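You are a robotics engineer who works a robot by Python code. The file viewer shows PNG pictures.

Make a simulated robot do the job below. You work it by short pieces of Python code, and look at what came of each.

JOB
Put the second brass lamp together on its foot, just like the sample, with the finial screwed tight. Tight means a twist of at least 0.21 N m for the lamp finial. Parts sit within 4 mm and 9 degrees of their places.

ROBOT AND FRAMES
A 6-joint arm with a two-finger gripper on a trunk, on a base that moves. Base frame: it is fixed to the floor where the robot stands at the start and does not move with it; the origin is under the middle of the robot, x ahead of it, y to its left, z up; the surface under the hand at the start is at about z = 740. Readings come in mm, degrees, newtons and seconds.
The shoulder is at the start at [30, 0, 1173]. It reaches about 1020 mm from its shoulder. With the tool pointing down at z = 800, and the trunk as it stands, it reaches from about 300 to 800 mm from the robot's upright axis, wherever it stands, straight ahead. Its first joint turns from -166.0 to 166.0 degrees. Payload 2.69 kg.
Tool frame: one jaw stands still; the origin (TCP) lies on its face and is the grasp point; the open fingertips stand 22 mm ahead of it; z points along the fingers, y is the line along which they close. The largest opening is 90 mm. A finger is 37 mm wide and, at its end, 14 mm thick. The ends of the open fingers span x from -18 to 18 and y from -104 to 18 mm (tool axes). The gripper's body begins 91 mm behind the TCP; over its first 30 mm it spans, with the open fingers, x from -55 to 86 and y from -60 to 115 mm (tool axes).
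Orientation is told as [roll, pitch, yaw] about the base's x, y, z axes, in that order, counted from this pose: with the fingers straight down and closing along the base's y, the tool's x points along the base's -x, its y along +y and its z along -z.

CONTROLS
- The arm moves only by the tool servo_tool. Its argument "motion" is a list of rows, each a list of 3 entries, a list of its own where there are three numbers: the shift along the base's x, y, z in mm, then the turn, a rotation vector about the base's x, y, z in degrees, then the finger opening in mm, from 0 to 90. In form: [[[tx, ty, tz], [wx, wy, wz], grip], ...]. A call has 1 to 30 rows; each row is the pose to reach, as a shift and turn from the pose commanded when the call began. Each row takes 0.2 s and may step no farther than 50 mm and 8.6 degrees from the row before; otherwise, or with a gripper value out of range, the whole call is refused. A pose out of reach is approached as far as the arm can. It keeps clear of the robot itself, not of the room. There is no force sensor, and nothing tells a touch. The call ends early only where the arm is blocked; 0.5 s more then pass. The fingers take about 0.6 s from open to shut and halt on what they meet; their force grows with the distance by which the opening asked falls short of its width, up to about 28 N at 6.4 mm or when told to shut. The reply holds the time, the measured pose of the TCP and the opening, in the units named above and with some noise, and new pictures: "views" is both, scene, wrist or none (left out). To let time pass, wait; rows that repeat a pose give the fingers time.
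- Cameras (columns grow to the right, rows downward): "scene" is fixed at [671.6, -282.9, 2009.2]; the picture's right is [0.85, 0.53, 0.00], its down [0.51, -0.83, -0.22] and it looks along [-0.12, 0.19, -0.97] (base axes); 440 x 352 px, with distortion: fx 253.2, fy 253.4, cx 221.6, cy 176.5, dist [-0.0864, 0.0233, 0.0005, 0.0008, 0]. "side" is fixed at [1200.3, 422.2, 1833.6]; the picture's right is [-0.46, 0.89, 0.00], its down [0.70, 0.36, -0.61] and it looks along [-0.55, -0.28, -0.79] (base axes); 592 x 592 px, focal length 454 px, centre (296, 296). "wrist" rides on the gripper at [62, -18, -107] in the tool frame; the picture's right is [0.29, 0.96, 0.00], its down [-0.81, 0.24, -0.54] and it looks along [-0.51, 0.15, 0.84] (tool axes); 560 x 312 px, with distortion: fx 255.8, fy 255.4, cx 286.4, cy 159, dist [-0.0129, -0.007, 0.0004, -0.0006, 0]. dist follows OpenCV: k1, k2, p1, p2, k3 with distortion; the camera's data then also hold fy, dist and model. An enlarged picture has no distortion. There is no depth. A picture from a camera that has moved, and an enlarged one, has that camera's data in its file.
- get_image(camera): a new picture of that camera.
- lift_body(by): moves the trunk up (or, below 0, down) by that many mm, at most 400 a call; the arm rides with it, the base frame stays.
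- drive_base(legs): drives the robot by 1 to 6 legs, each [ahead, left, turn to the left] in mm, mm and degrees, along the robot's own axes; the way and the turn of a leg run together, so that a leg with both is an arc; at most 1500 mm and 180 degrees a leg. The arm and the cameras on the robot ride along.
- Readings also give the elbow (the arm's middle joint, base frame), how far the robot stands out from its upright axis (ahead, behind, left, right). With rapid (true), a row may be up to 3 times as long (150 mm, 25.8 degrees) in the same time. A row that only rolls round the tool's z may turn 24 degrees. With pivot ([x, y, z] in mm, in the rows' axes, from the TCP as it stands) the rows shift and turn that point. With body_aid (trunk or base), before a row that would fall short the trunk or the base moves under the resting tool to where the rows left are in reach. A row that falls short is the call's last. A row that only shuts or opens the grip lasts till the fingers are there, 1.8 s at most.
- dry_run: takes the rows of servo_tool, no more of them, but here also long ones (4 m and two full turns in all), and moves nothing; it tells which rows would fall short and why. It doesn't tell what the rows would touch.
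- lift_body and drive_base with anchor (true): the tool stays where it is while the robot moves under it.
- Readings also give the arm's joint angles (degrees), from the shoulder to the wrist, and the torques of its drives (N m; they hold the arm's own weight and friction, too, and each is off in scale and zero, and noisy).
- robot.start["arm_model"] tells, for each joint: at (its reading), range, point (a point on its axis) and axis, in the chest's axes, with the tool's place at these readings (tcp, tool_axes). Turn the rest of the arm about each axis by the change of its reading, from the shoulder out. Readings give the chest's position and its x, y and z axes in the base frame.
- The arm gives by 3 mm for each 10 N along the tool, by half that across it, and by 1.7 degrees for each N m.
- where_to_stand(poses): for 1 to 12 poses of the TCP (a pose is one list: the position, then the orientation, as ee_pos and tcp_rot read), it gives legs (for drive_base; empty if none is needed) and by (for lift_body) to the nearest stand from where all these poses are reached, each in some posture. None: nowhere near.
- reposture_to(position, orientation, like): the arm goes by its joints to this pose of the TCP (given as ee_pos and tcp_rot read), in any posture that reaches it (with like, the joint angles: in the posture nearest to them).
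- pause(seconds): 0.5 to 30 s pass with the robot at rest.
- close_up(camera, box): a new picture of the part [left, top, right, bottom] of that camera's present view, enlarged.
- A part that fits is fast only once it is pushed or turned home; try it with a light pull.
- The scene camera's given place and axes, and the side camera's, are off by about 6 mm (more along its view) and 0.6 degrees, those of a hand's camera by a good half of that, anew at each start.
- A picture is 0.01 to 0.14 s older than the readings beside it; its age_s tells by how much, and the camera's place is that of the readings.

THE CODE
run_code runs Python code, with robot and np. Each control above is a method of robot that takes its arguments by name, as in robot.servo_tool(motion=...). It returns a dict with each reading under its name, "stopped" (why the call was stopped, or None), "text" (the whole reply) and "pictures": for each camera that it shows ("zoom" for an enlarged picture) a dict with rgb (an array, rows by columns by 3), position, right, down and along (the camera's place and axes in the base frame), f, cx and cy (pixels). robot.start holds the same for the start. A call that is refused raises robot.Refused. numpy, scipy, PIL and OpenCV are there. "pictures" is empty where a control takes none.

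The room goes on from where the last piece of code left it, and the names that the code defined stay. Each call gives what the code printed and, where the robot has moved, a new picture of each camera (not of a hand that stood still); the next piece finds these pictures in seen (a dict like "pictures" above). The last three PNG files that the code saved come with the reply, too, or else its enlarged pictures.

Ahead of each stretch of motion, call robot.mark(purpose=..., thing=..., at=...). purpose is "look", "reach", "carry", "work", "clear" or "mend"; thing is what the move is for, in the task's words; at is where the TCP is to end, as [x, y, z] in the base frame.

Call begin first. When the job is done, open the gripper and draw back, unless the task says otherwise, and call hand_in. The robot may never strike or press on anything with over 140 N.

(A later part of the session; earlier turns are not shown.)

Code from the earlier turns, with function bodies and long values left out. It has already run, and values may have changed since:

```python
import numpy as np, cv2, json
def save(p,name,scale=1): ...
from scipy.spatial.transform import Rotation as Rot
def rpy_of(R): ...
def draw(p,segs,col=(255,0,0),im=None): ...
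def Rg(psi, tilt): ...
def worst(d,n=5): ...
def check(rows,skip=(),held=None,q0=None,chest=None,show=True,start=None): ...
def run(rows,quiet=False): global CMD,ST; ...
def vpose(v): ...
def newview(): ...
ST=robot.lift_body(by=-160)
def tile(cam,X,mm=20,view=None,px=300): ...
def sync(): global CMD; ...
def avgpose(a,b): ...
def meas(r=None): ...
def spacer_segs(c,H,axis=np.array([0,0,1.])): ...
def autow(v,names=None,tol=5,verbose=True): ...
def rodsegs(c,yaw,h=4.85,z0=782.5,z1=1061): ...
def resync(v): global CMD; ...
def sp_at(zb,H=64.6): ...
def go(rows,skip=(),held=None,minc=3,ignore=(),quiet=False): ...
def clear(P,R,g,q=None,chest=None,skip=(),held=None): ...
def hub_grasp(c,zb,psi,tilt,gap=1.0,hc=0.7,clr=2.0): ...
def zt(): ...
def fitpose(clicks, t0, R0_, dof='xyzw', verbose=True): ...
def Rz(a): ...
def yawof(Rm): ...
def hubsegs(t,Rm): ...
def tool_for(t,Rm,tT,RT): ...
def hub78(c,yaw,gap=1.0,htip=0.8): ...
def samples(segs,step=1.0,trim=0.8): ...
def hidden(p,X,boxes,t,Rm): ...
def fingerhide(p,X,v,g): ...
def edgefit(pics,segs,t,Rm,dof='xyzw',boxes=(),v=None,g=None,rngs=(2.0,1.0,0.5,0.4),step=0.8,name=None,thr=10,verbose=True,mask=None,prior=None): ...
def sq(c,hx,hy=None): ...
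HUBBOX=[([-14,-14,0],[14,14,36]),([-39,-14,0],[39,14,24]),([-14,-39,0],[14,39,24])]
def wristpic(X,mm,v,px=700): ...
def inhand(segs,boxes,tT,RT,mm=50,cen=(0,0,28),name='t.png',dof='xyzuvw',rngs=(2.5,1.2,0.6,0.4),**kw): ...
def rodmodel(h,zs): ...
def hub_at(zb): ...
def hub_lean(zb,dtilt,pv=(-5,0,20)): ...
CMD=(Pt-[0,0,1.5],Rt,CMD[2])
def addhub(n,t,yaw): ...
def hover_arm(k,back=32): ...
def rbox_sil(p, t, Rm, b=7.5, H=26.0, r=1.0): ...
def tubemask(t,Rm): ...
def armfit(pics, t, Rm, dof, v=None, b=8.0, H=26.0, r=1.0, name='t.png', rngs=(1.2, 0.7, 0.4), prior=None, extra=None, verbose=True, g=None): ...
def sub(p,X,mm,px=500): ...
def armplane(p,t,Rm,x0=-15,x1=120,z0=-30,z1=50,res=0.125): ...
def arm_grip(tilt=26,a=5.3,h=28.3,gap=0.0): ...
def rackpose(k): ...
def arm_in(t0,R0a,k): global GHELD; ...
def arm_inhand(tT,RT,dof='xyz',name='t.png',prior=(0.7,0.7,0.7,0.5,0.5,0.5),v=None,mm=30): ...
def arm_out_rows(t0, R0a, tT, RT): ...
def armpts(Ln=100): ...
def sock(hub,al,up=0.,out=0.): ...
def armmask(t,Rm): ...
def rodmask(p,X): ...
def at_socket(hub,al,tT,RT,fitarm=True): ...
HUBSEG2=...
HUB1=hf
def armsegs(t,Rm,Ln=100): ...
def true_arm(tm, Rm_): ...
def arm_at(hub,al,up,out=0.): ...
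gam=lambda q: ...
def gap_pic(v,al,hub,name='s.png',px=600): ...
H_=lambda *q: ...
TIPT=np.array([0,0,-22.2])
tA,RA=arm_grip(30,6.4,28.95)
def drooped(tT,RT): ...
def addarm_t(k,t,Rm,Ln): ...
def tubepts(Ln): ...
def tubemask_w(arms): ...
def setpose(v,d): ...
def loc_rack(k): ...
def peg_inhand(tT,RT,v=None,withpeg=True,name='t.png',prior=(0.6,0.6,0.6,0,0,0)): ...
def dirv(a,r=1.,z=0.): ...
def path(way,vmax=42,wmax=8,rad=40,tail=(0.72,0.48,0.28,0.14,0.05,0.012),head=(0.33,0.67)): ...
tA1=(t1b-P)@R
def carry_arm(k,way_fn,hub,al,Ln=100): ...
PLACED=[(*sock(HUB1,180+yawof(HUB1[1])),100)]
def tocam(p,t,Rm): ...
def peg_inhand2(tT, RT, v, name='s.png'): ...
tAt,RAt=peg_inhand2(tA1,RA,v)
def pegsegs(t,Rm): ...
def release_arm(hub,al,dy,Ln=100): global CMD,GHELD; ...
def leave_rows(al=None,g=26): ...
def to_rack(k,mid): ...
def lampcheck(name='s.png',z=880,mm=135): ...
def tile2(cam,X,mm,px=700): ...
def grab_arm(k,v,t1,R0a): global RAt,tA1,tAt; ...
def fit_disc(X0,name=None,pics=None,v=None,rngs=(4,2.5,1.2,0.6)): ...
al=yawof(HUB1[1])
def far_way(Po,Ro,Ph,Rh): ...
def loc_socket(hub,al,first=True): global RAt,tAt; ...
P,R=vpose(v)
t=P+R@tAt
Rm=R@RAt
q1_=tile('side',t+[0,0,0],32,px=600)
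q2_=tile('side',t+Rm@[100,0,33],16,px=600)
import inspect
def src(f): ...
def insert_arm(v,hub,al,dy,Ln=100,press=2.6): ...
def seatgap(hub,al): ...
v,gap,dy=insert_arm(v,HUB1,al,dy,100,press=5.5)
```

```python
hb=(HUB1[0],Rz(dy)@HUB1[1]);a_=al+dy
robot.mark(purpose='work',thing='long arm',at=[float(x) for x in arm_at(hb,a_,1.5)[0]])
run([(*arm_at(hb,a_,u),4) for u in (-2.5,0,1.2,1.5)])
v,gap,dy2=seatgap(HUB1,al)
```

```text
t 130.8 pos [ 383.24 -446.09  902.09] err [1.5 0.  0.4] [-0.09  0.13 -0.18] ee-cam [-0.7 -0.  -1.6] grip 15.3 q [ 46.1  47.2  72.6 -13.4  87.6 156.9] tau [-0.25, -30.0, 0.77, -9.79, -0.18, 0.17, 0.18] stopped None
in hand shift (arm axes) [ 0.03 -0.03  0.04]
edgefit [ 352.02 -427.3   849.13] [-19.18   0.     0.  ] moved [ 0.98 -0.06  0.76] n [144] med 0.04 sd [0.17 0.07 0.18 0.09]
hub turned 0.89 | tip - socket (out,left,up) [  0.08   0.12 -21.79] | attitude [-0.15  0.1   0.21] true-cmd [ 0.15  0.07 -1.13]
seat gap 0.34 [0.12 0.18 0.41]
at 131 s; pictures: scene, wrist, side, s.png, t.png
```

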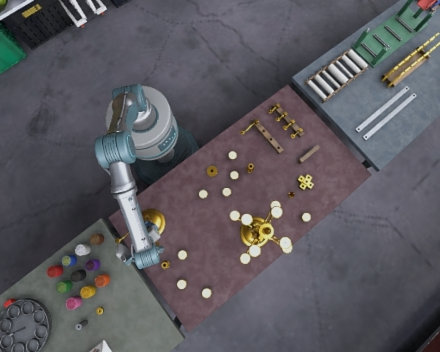

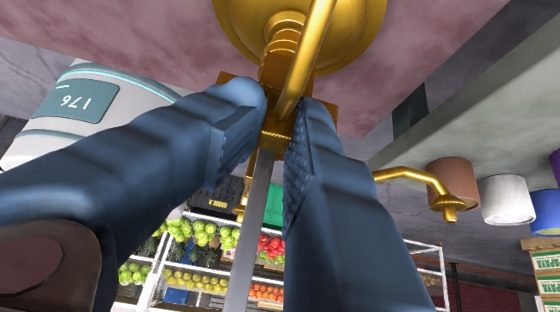

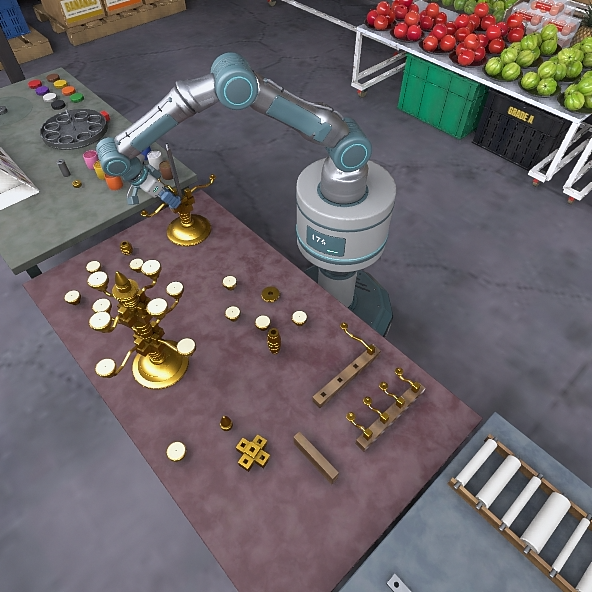

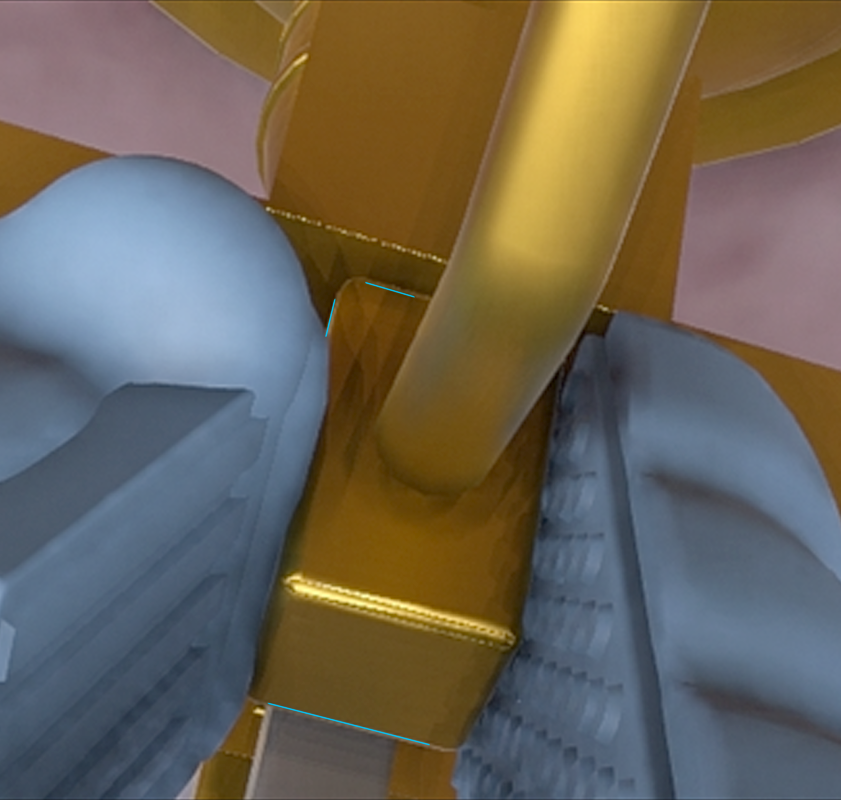

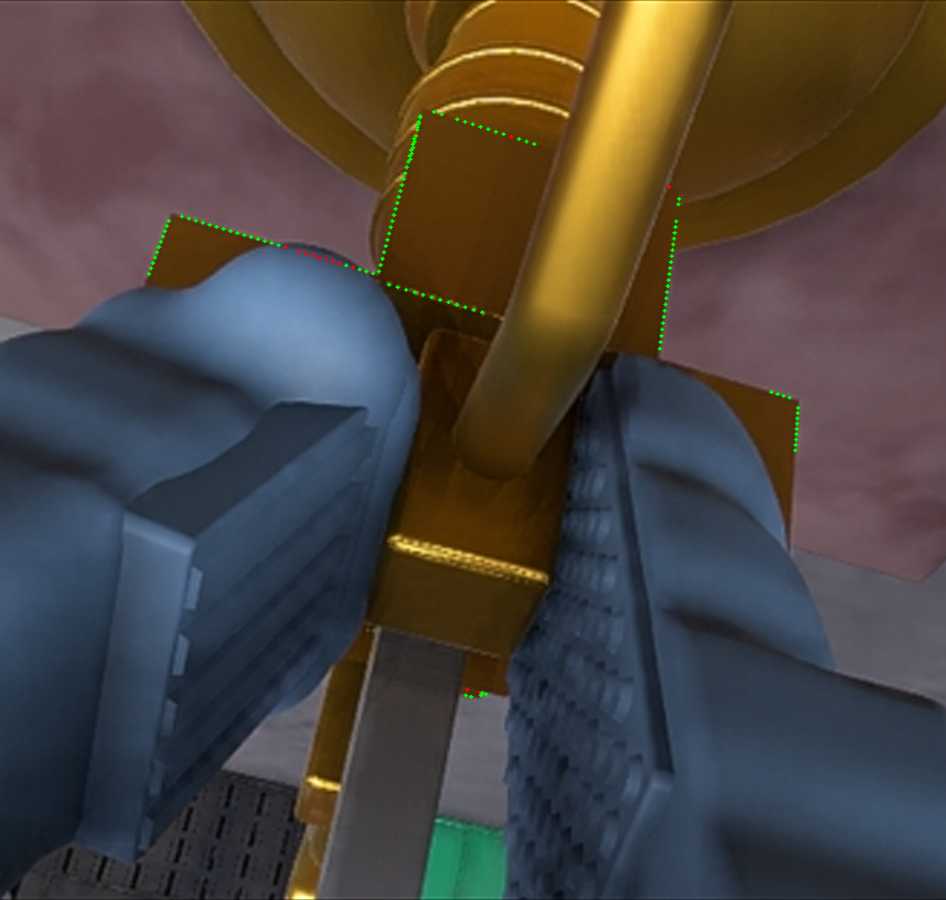

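```python
robot.mark(purpose='work',thing='long arm',at=[float(x) for x in arm_at(hb,a_,3.0)[0]])
run([(*arm_at(hb,a_,u),4) for u in (2.6,3.0)])
v,gap,dy2=seatgap(HUB1,al)
```

```text
t 131.3 pos [ 383.57 -447.22  903.62] err [ 1.8 -1.1  0.5] [-0.12 -0.07 -0.23] ee-cam [-1.   1.7 -0.9] grip 15.3 q [ 46.2  46.9  72.6 -13.3  87.6 156.7] tau [0.85, -29.84, 0.63, -9.58, -0.52, 0.5, 0.2] stopped None
in hand shift (arm axes) [ 0.04 -0.02  0.04]
edgefit [ 352.56 -427.14  849.1 ] [-19.14   0.     0.  ] moved [1.52 0.11 0.73] n [174] med 0.08 sd [0.25 0.1  0.26 0.13]
hub turned 0.94 | tip - socket (out,left,up) [  0.06  -0.35 -19.91] | attitude [-0.09 -0.05  0.06] true-cmd [-0.17 -0.36 -0.73]
seat gap 2.27 [ 0.04 -0.31  2.29]
at 131 s; pictures: scene, wrist, side, s.png, t.png
```

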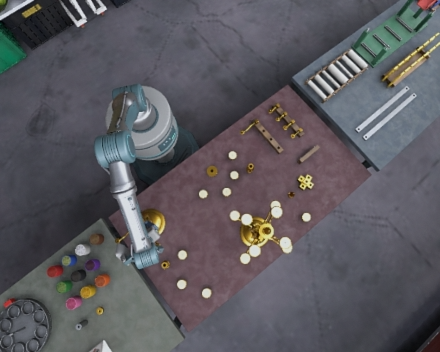

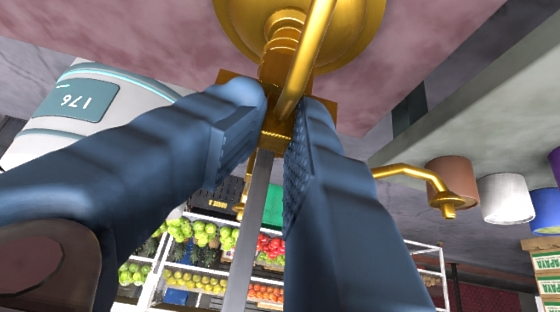

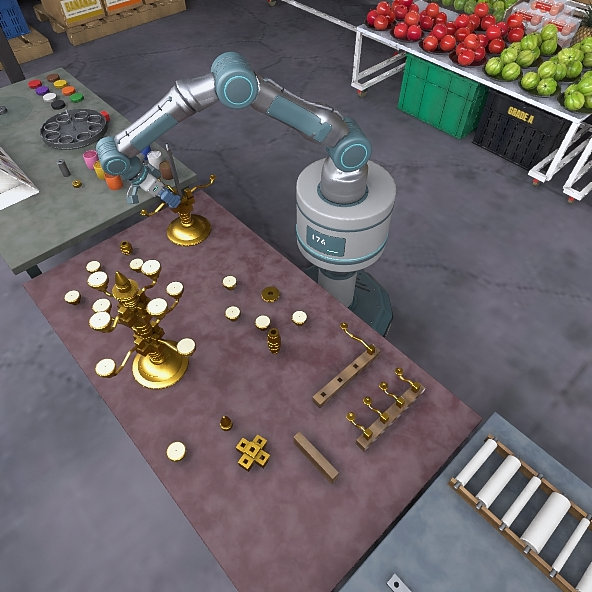

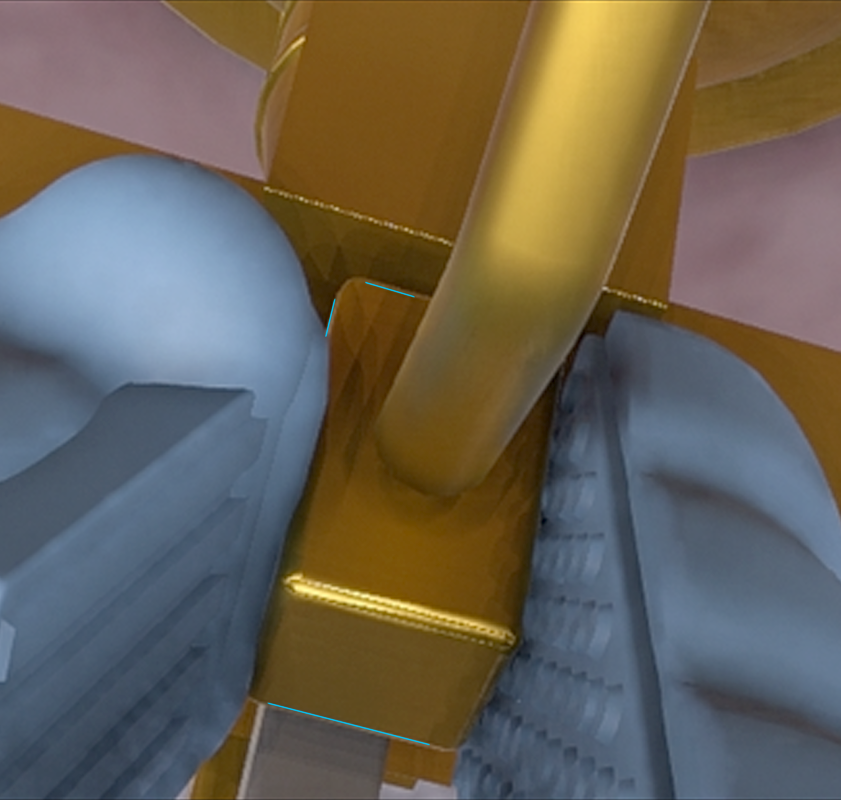

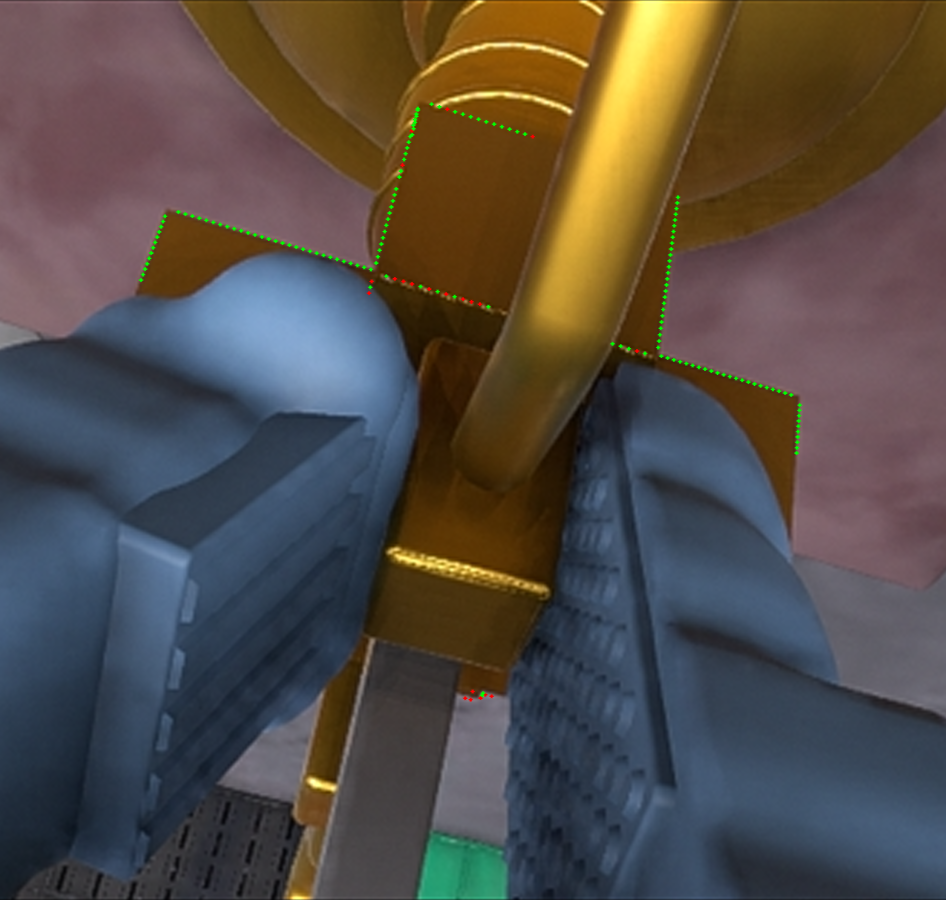

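```python
robot.mark(purpose='work',thing='long arm',at=[float(x) for x in arm_at(hb,a_,0)[0]])
run([(*arm_at(hb,a_,u),4) for u in (0.5,-2.0,-2.6)])
release_arm(HUB1,al,dy,100)
def back_far(Rq):
    Pc=CMD[0]
    return [(Pc+dirv(al,62,100)+dirv(al+90,25),Rg(-194,30),28),(np.array([470,-290,1010.]),Rg(-155,30),30),(np.array([475,-130,1010.]),Rg(-90,30),30),(np.array([500,70,990.]),Rg(-15,30),30)]
Pq,Rq,Ph=hover_arm('l1')
rows=path(leave_rows()+back_far(Rq)+[(Ph+[-25,-55,80],Rq,30),(Ph,Rq,30)],rad=55)
Q,D,e=check(rows);print(Q[::3].round());print(Pq,rpy_of(Rq))
```

```text
t 132.0 pos [ 383.65 -446.51  901.11] err [ 1.9 -0.4  3.6] [-0.2   0.1  -0.12] ee-cam [-0.9 -0.3 -0.8] grip 15.3 q [ 46.2  47.2  72.5 -13.4  87.5 156.9] tau [-0.29, -26.03, 0.59, -8.67, -0.26, -0.26, 0.15] stopped None
44 rows; ikerr 0.1 lim 12 maxdq 31 min|q6| 10 end q [ -20.   34.  118.   79.   25. -123.] [('A100_-20.blk', 'fix', 1.3), ('A100_-20.tube', 'fix', 5.8), ('A100_-110.blk', 'fix', 8.4), ('A100_-20.blk', 'mov', 9.6), ('rod', 'fix', 10.8)]
[[  46.   47.   72.  -13.   88.  157.]
 [  44.   49.   58.  -13.  100.  154.]
 [  35.   41.   68.  -17.   96.  146.]
 [  24.   31.   85.  -22.   85.  137.]
 [  15.   23.   98.  -28.   75.  127.]
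 [   7.   16.  108.  -33.   65.  116.]
 [  -1.   10.  117.  -37.   56.  106.]
 [  -8.    6.  123.  -40.   46.   94.]
 [ -13.    4.  127.  -41.   35.   79.]
 [ -16.    3.  129.  -35.   24.   57.]
 [ -15.    5.  132.   -5.   11.    8.]
 [ -14.   10.  131.   56.   15.  -74.]
 [ -14.   17.  127.   65.   26. -103.]
 [ -18.   28.  121.   73.   27. -118.]
 [ -20.   33.  118.   79.   26. -122.]]
[527.59 302.42 794.34] [  0.   -33.7   69.92]
at 133 s; pictures: scene, wrist, side
```

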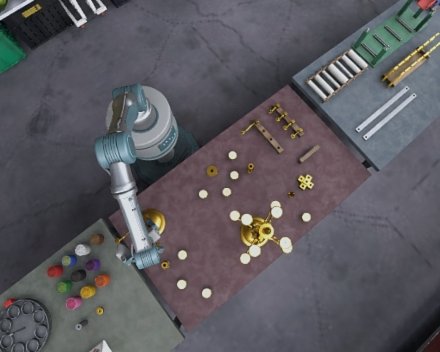

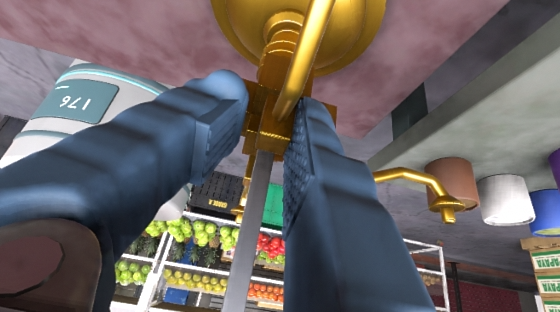

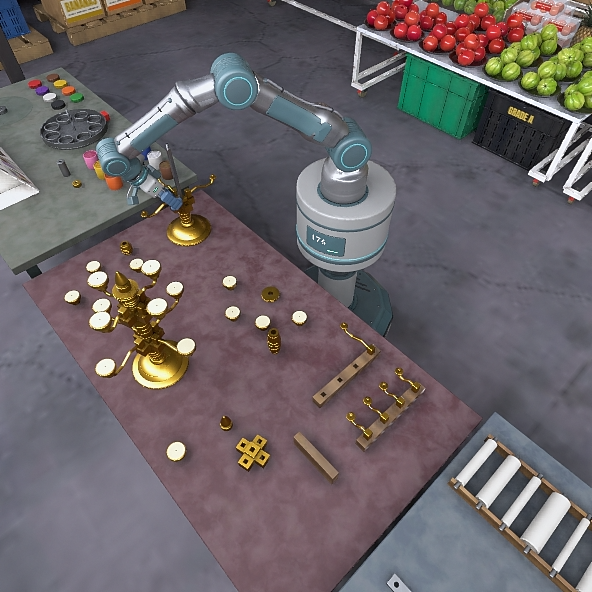

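```python
def back_far(Rq):
    Pc=CMD[0]
    return [(Pc+dirv(al,62,100)+dirv(al+90,25),Rg(-194,30),28),(np.array([470,-290,1005.]),Rg(-150,27),30),(np.array([485,-120,985.]),Rg(-80,18),30),(np.array([500,70,945.]),Rg(0,12),30)]
rows=path(leave_rows()+back_far(Rq)+[(Ph+[-25,-55,80],Rq,30),(Ph,Rq,30)],rad=55)
Q,D,e=check(rows);print(Q[::3].round())
if np.abs(np.diff(Q,axis=0)).max()<22:
    to_rack('l1',back_far)
    v,t1,R0a=loc_rack('l1')
```

```text
45 rows; ikerr 0.1 lim 12 maxdq 16 min|q6| 23 end q [ -20.   34.  118.   79.   25. -123.] [('A100_-20.blk', 'fix', 1.3), ('A100_-20.tube', 'fix', 5.8), ('A100_-110.blk', 'fix', 8.2), ('A100_-20.blk', 'mov', 9.6), ('rod', 'fix', 10.7)]
[[  46.   47.   72.  -13.   88.  157.]
 [  44.   49.   58.  -13.  100.  154.]
 [  36.   41.   67.  -17.   95.  145.]
 [  26.   31.   85.  -21.   83.  135.]
 [  19.   23.   97.  -23.   72.  123.]
 [  13.   17.  106.  -24.   62.  108.]
 [   7.   13.  114.  -23.   53.   92.]
 [   2.   10.  118.  -21.   45.   74.]
 [  -3.   10.  121.  -17.   40.   53.]
 [  -7.   11.  121.   -9.   36.   29.]
 [ -10.   12.  122.    1.   31.    2.]
 [ -12.   13.  126.   24.   24.  -38.]
 [ -14.   16.  126.   52.   25.  -84.]
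 [ -17.   25.  122.   69.   28. -114.]
 [ -20.   33.  119.   78.   26. -122.]
 [ -20.   34.  118.   79.   25. -123.]]
45 rows; ikerr 0.1 lim 12 maxdq 16 min|q6| 23 end q [ -20.   34.  118.   79.   25. -123.] [('A100_-20.blk', 'fix', 1.3), ('A100_-20.tube', 'fix', 5.8), ('A100_-110.blk', 'fix', 8.2), ('A100_-20.blk', 'mov', 9.6), ('rod', 'fix', 10.7)]
t 143.7 pos [518.96 286.97 820.18] err [ 1.2 -0.1 -0.8] [-0.25  0.28 -0.05] ee-cam [-1.3 -0.4 -1.5] grip 29.2 q [ -20.3   33.5  118.1   79.1   25.3 -122.3] tau [1.02, -22.37, 0.8, -6.99, 0.11, 0.36, 0.24] stopped None
edgefit [-0.28 -0.57  0.25] [0. 0. 0.] moved [-0.28 -0.57  0.25] n [217, 117] med 0.06 sd [0.1  0.4  0.38]
block vs plan [-0.7  -0.1  -0.36] true-cmd [ 0.87  0.24 -1.78]
at 144 s; pictures: scene, wrist, side, t.png
```

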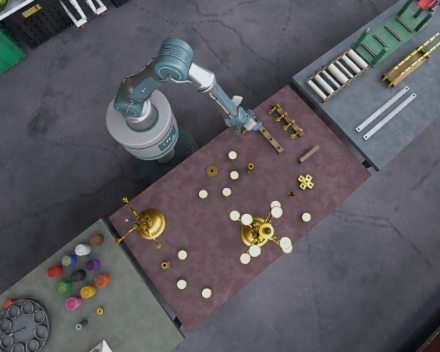

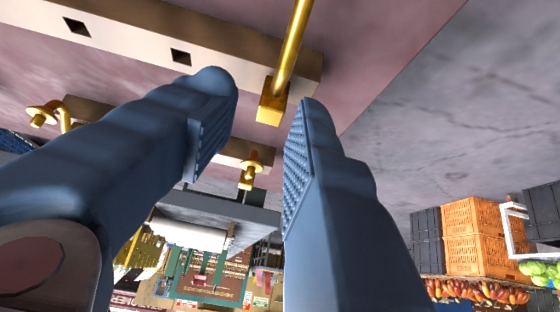

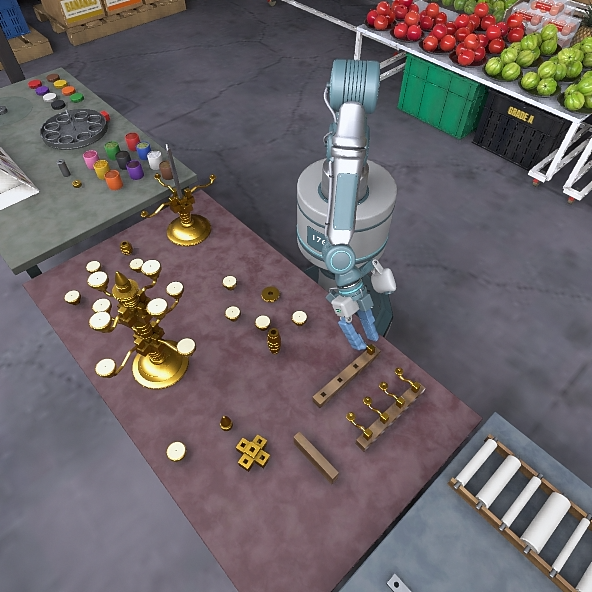

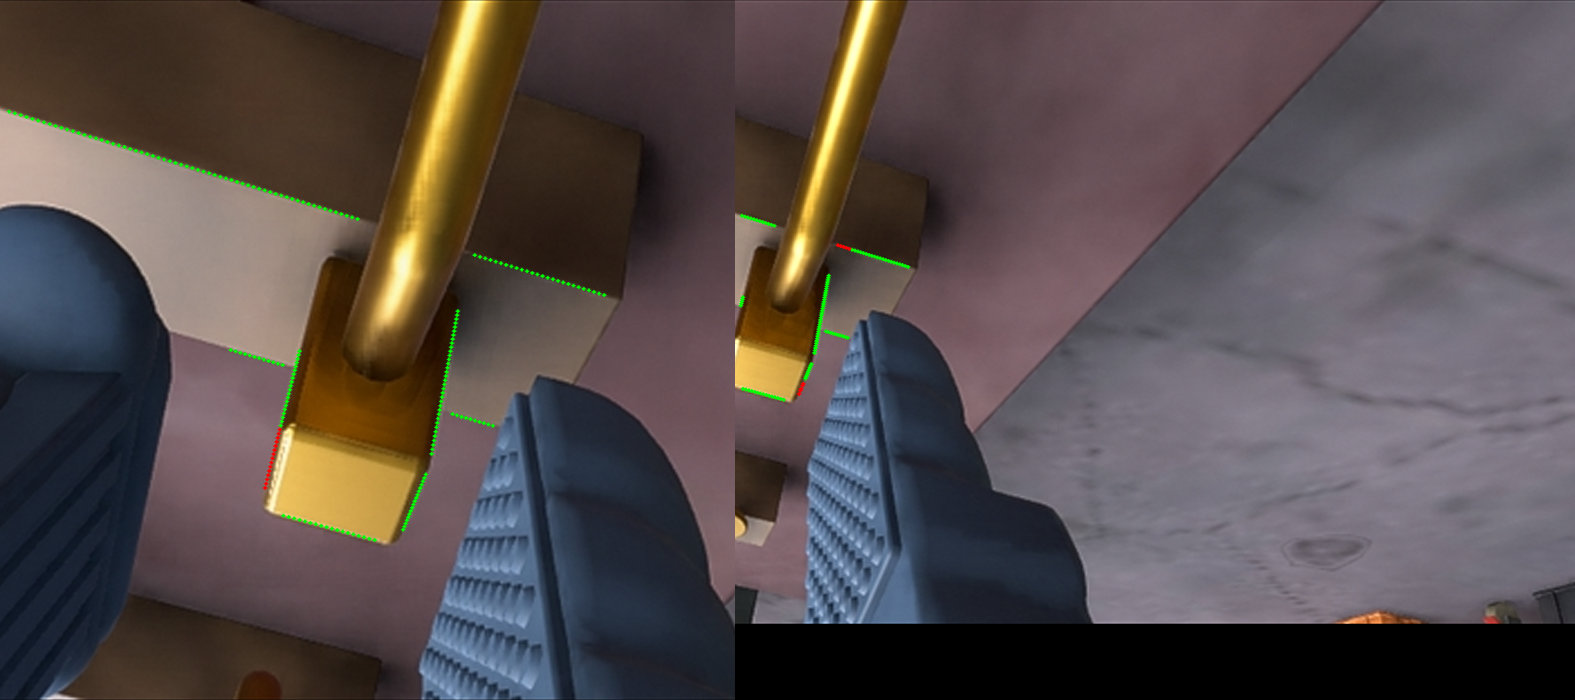

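```python
v=grab_arm('l1',v,t1,R0a)
al=yawof(HUB1[1])+90
def way70(Po,Ro,Ph,Rh):
    return [(Po+[-5,-25,95],Rg(55,24),4),(np.array([500,70,945.]),Rg(-5,16),4),(np.array([465,-130,960.]),Rg(-75,24),4)]
Ph,Rh=arm_at(HUB1,al,31.5,4)
out=arm_out_rows(None,None,tA1,RA);Po,Ro,_=out[-1]
rows=out+path([(Po,Ro,4)]+way70(Po,Ro,Ph,Rh)+[(Ph+dirv(al,32,22),Rh,4),(Ph,Rh,4)],rad=60,head=(0.45,0.7))
Q,D,e=check(rows,skip=['l1'],held=armpts(100)@RAt.T+tAt);print(Q[::3].round(),worst(D,10))
```

```text
7 rows; ikerr 0.1 lim 29 maxdq 2 min|q6| 25 end q [ -21.   38.  115.   84.   25. -127.] [('rackl', 'fix', -0.2), ('rackl', 'mov', 3.1), ('l1.tube', 'mov', 4.4), ('l1.tube', 'fix', 4.5), ('table', 'fix', 25.6)]
t 145.8 pos [528.62 301.97 794.22] err [ 1.1 -0.7  0.3] [-0.19  0.23  0.05] ee-cam [-0.5  1.6 -0.7] grip 15.0 q [ -21.6   37.8  115.3   83.4   24.6 -125.8] tau [0.3, -24.59, 0.59, -7.1, 0.37, 0.37, 0.16] stopped None
edgefit [-0.07 -0.28  0.03] [0. 0. 0.] moved [-0.07 -0.28  0.03] n [101, 53] med 0.04 sd [1.03 0.45 0.16]
block vs plan [-0.03 -0.   -0.01] true-cmd [ 0.93  0.37 -0.06]
in hand (arm axes) [ 0.51 -0.59  0.64]
36 rows; ikerr 0.0 lim 21 maxdq 20 min|q6| 23 end q [ 37.  21. 114. -43.  44. 105.] [('rackl', 'held', -11.9), ('rackl', 'fix', 1.0), ('rackl', 'mov', 5.1), ('table', 'held', 6.1), ('rod', 'fix', 6.1)]
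[[ -22.   38.  115.   83.   25. -126.]
 [ -23.   37.  113.   70.   23. -111.]
 [ -23.   32.  114.   58.   23.  -96.]
 [ -23.   20.  116.   25.   25.  -47.]
 [ -18.   15.  121.    9.   25.  -14.]
 [ -12.   11.  123.   -5.   29.   15.]
 [  -7.    9.  125.  -18.   32.   43.]
 [  -2.    8.  126.  -28.   36.   69.]
 [   4.    9.  124.  -33.   41.   89.]
 [  16.   12.  122.  -37.   44.   98.]
 [  30.   17.  117.  -40.   47.  104.]
 [  36.   21.  114.  -43.   45.  105.]
 [  37.   21.  114.  -43.   44.  105.]] [('rackl', 'held', -11.9), ('rackl', 'fix', 1.0), ('rackl', 'mov', 5.1), ('table', 'held', 6.1), ('rod', 'fix', 6.1), ('H1.b', 'held', 10.5), ('rod', 'mov', 11.7), ('H1.c', 'held', 13.0), ('H1.a', 'held', 16.7), ('rod', 'held', 18.8)]
at 146 s; pictures: scene, wrist, side, t.png
```

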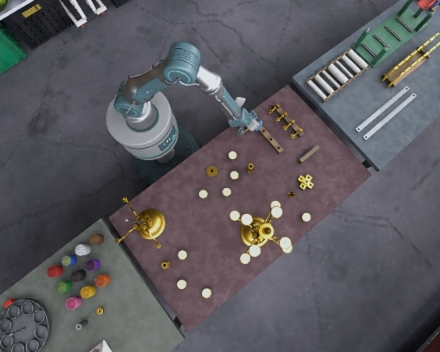

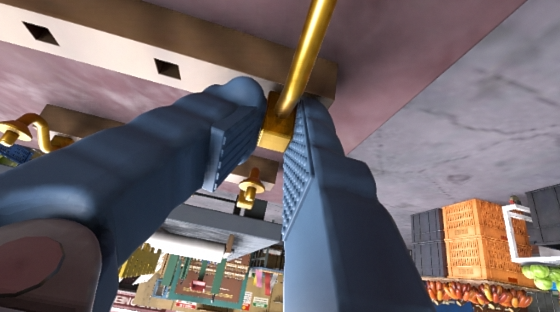

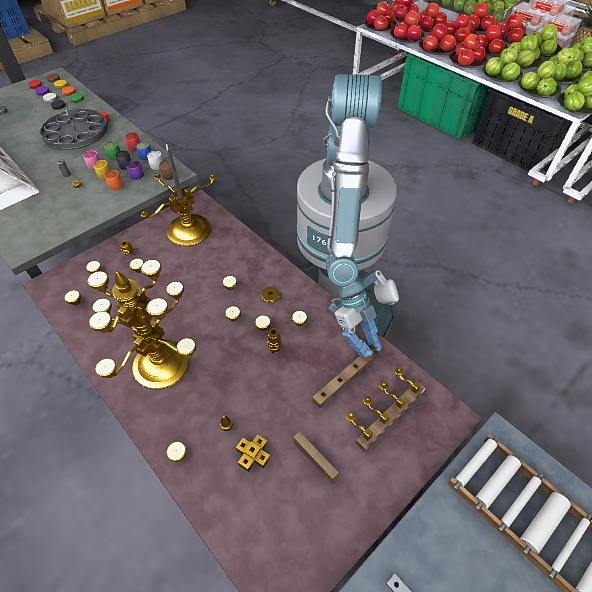

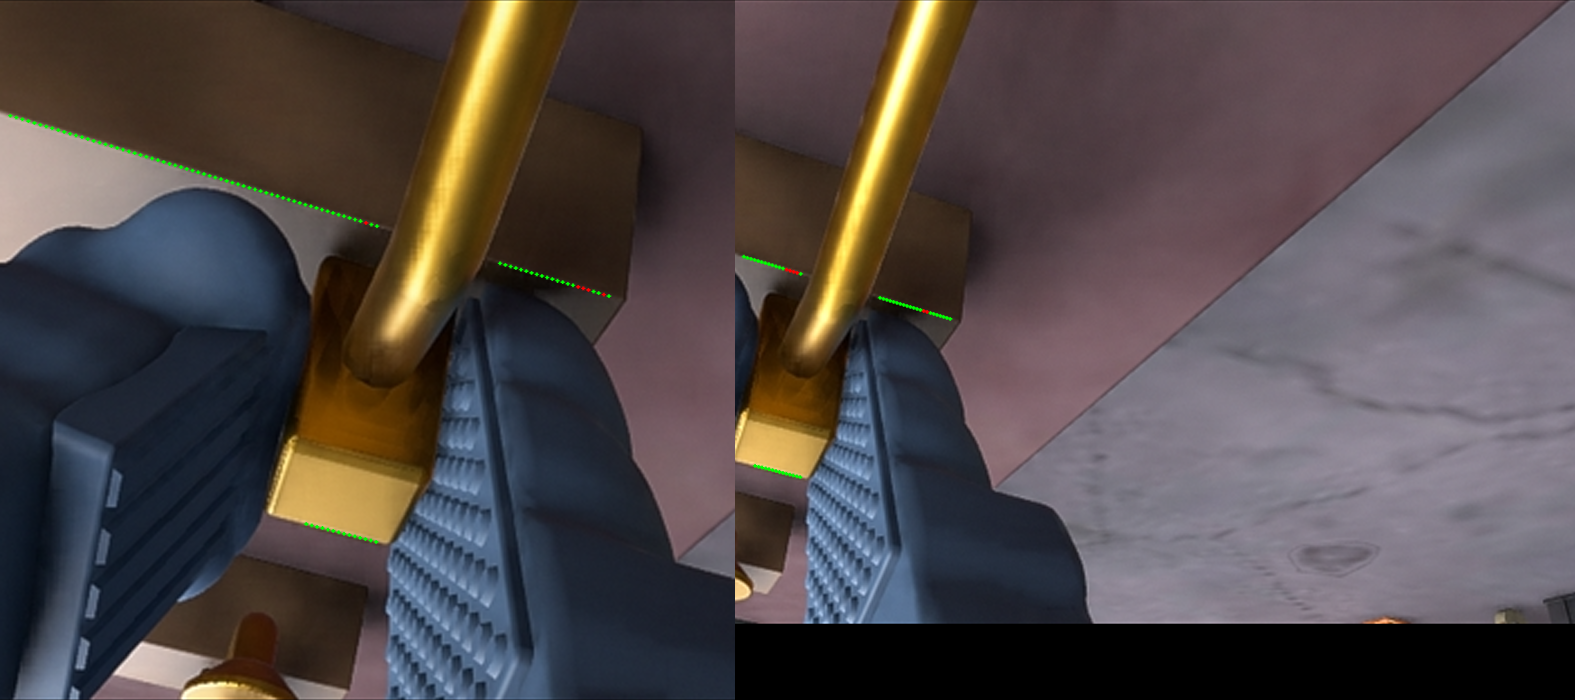

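```python
carry_arm('l1',way70,HUB1,al,100)
v,tA2,dy=loc_socket(HUB1,al)
```

```text
36 rows; ikerr 0.0 lim 21 maxdq 20 min|q6| 23 end q [ 37.  21. 114. -43.  44. 105.] [('rackl', 'held', -11.9), ('rackl', 'fix', 1.0), ('rackl', 'mov', 5.1), ('table', 'held', 6.1), ('rod', 'fix', 6.1)]
t 154.2 pos [ 370.43 -394.81  931.35] err [-0.6 -0.6 -0.8] [-0.03  0.47 -0.33] ee-cam [ 0.6  0.2 -0.1] grip 15.0 q [ 36.4  21.1 114.4 -43.7  44.7 105.7] tau [0.71, -20.1, 0.55, -9.62, -0.72, 0.02, 0.07] stopped None
grip point shift [ 0.05 -0.08  0.72] droop -0.39
edgefit [ 352.3 -427.   848.5] [-19.45   0.     0.  ] moved [1.26 0.25 0.13] n [317] med 0.05 sd [0.05 0.11 0.13 0.07]
hub turned 0.63 | tip - socket (out,left,up) [2.95 1.22 9.06] | attitude [ 0.47 -0.15 -0.96] true-cmd [-1.55 -0.75 -1.03]
at 154 s; pictures: scene, wrist, side, s.png, t.png
```

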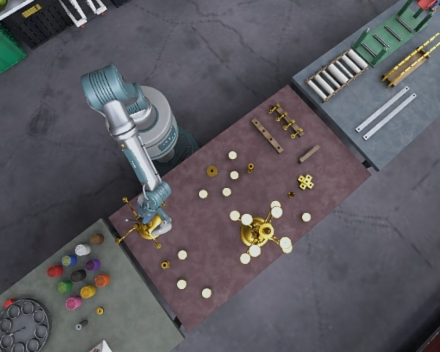

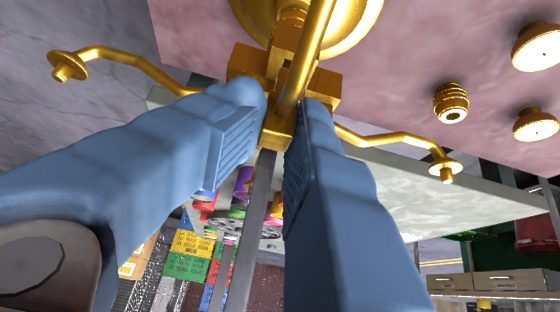

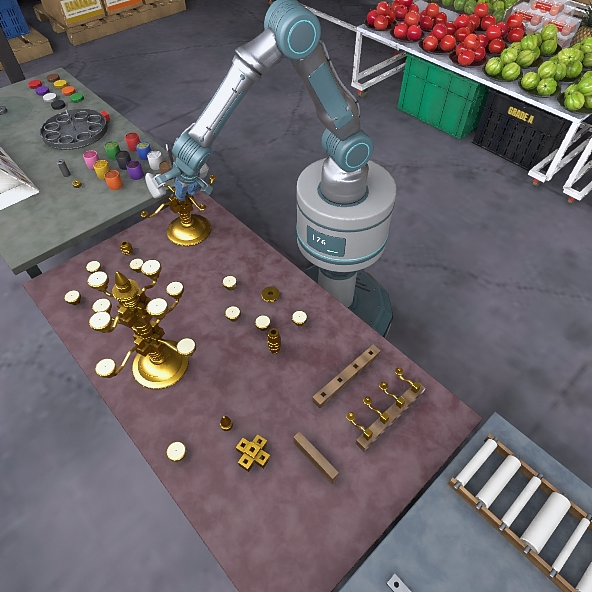

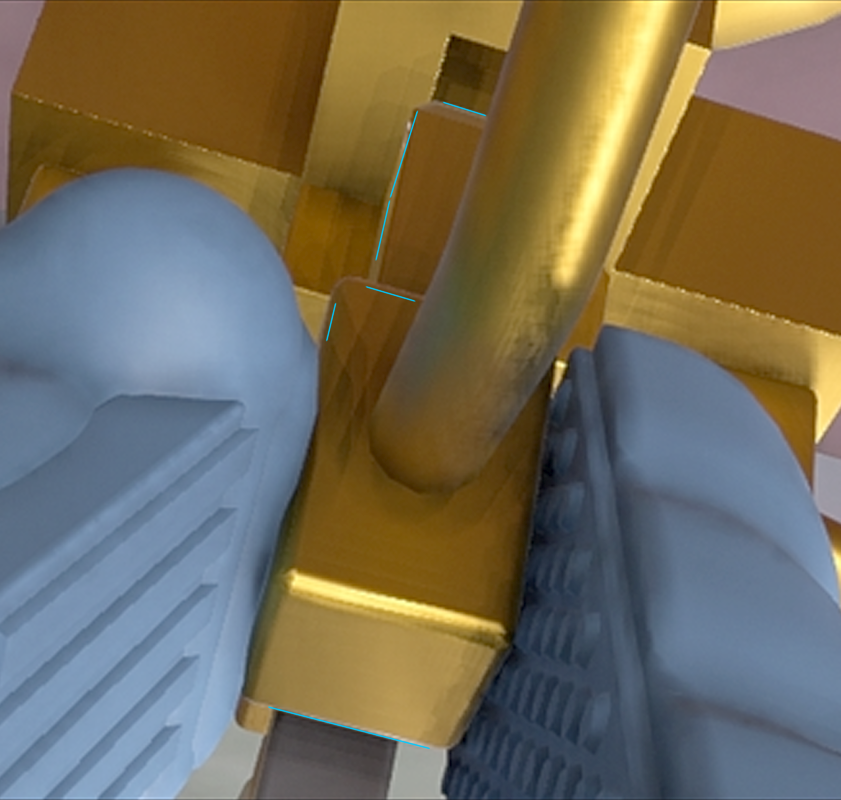

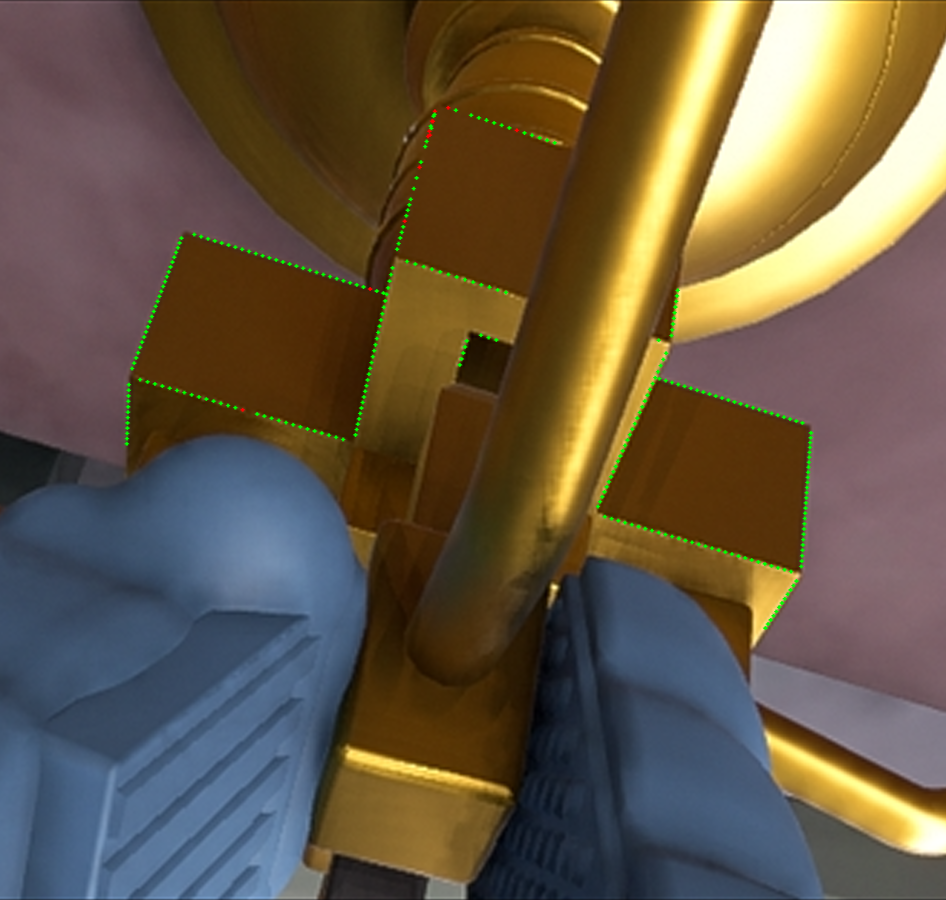

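```python
print(tA,tA1,tAt)
tT_=tA1.copy();tT_[1]=tA[1]
a1_,a2_=peg_inhand2(tT_,RA,v);print(a1_,(a1_-tAt)@RA)
```

```text
[ 8.93 -8.   28.27] [ 9.05 -7.41 27.46] [ 8.86 -7.33 26.76]
grip point shift [ 0.04 -0.36  0.73] droop -0.39
[ 8.85 -7.64 26.76] [-0.01  0.31  0.01]
at 154 s; pictures: s.png
```

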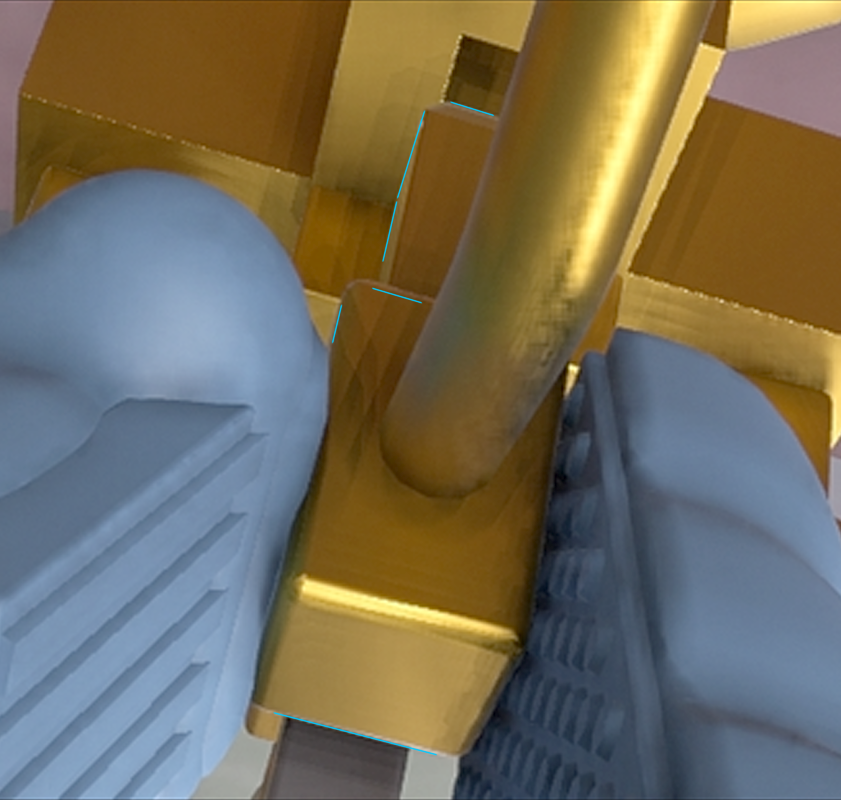

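```python
tAt,RAt=a1_+[0,-0.1,0],a2_
v,gap,dy=insert_arm(v,HUB1,al,dy,100)
```

```text
9 rows; ikerr 0.1 lim 31 maxdq 1 min|q6| 41 end q [ 37.  24. 116. -47.  41. 110.] [('A100_-20.blk', 'fix', -1.4), ('A160.blk', 'mov', 1.1), ('H1.b', 'fix', 1.2), ('rod', 'fix', 3.0), ('H1.c', 'fix', 3.4)]
t 156.8 pos [ 371.22 -397.94  901.57] err [ 1.6 -0.1  4.2] [-0.01 -0.04  0.1 ] ee-cam [-0.2  0.4 -0.8] grip 15.0 q [ 36.8  24.  115.9 -47.9  40.6 110. ] tau [1.25, -16.13, 0.87, -7.22, -0.69, 0.11, 0.23] stopped None
in hand shift (arm axes) [0.1  0.17 0.05]
edgefit [ 352.57 -426.81  848.94] [-19.6   0.    0. ] moved [1.53 0.44 0.57] n [177] med 0.04 sd [0.07 0.16 0.16 0.08]
hub turned 0.48 | tip - socket (out,left,up) [ -0.26   0.17 -21.46] | attitude [-0.02  0.05  0.23] true-cmd [-0.05 -0.3   3.29]
seat gap 0.87 [-0.24  0.17  0.74]
at 157 s; pictures: scene, wrist, side, s.png, t.png
```

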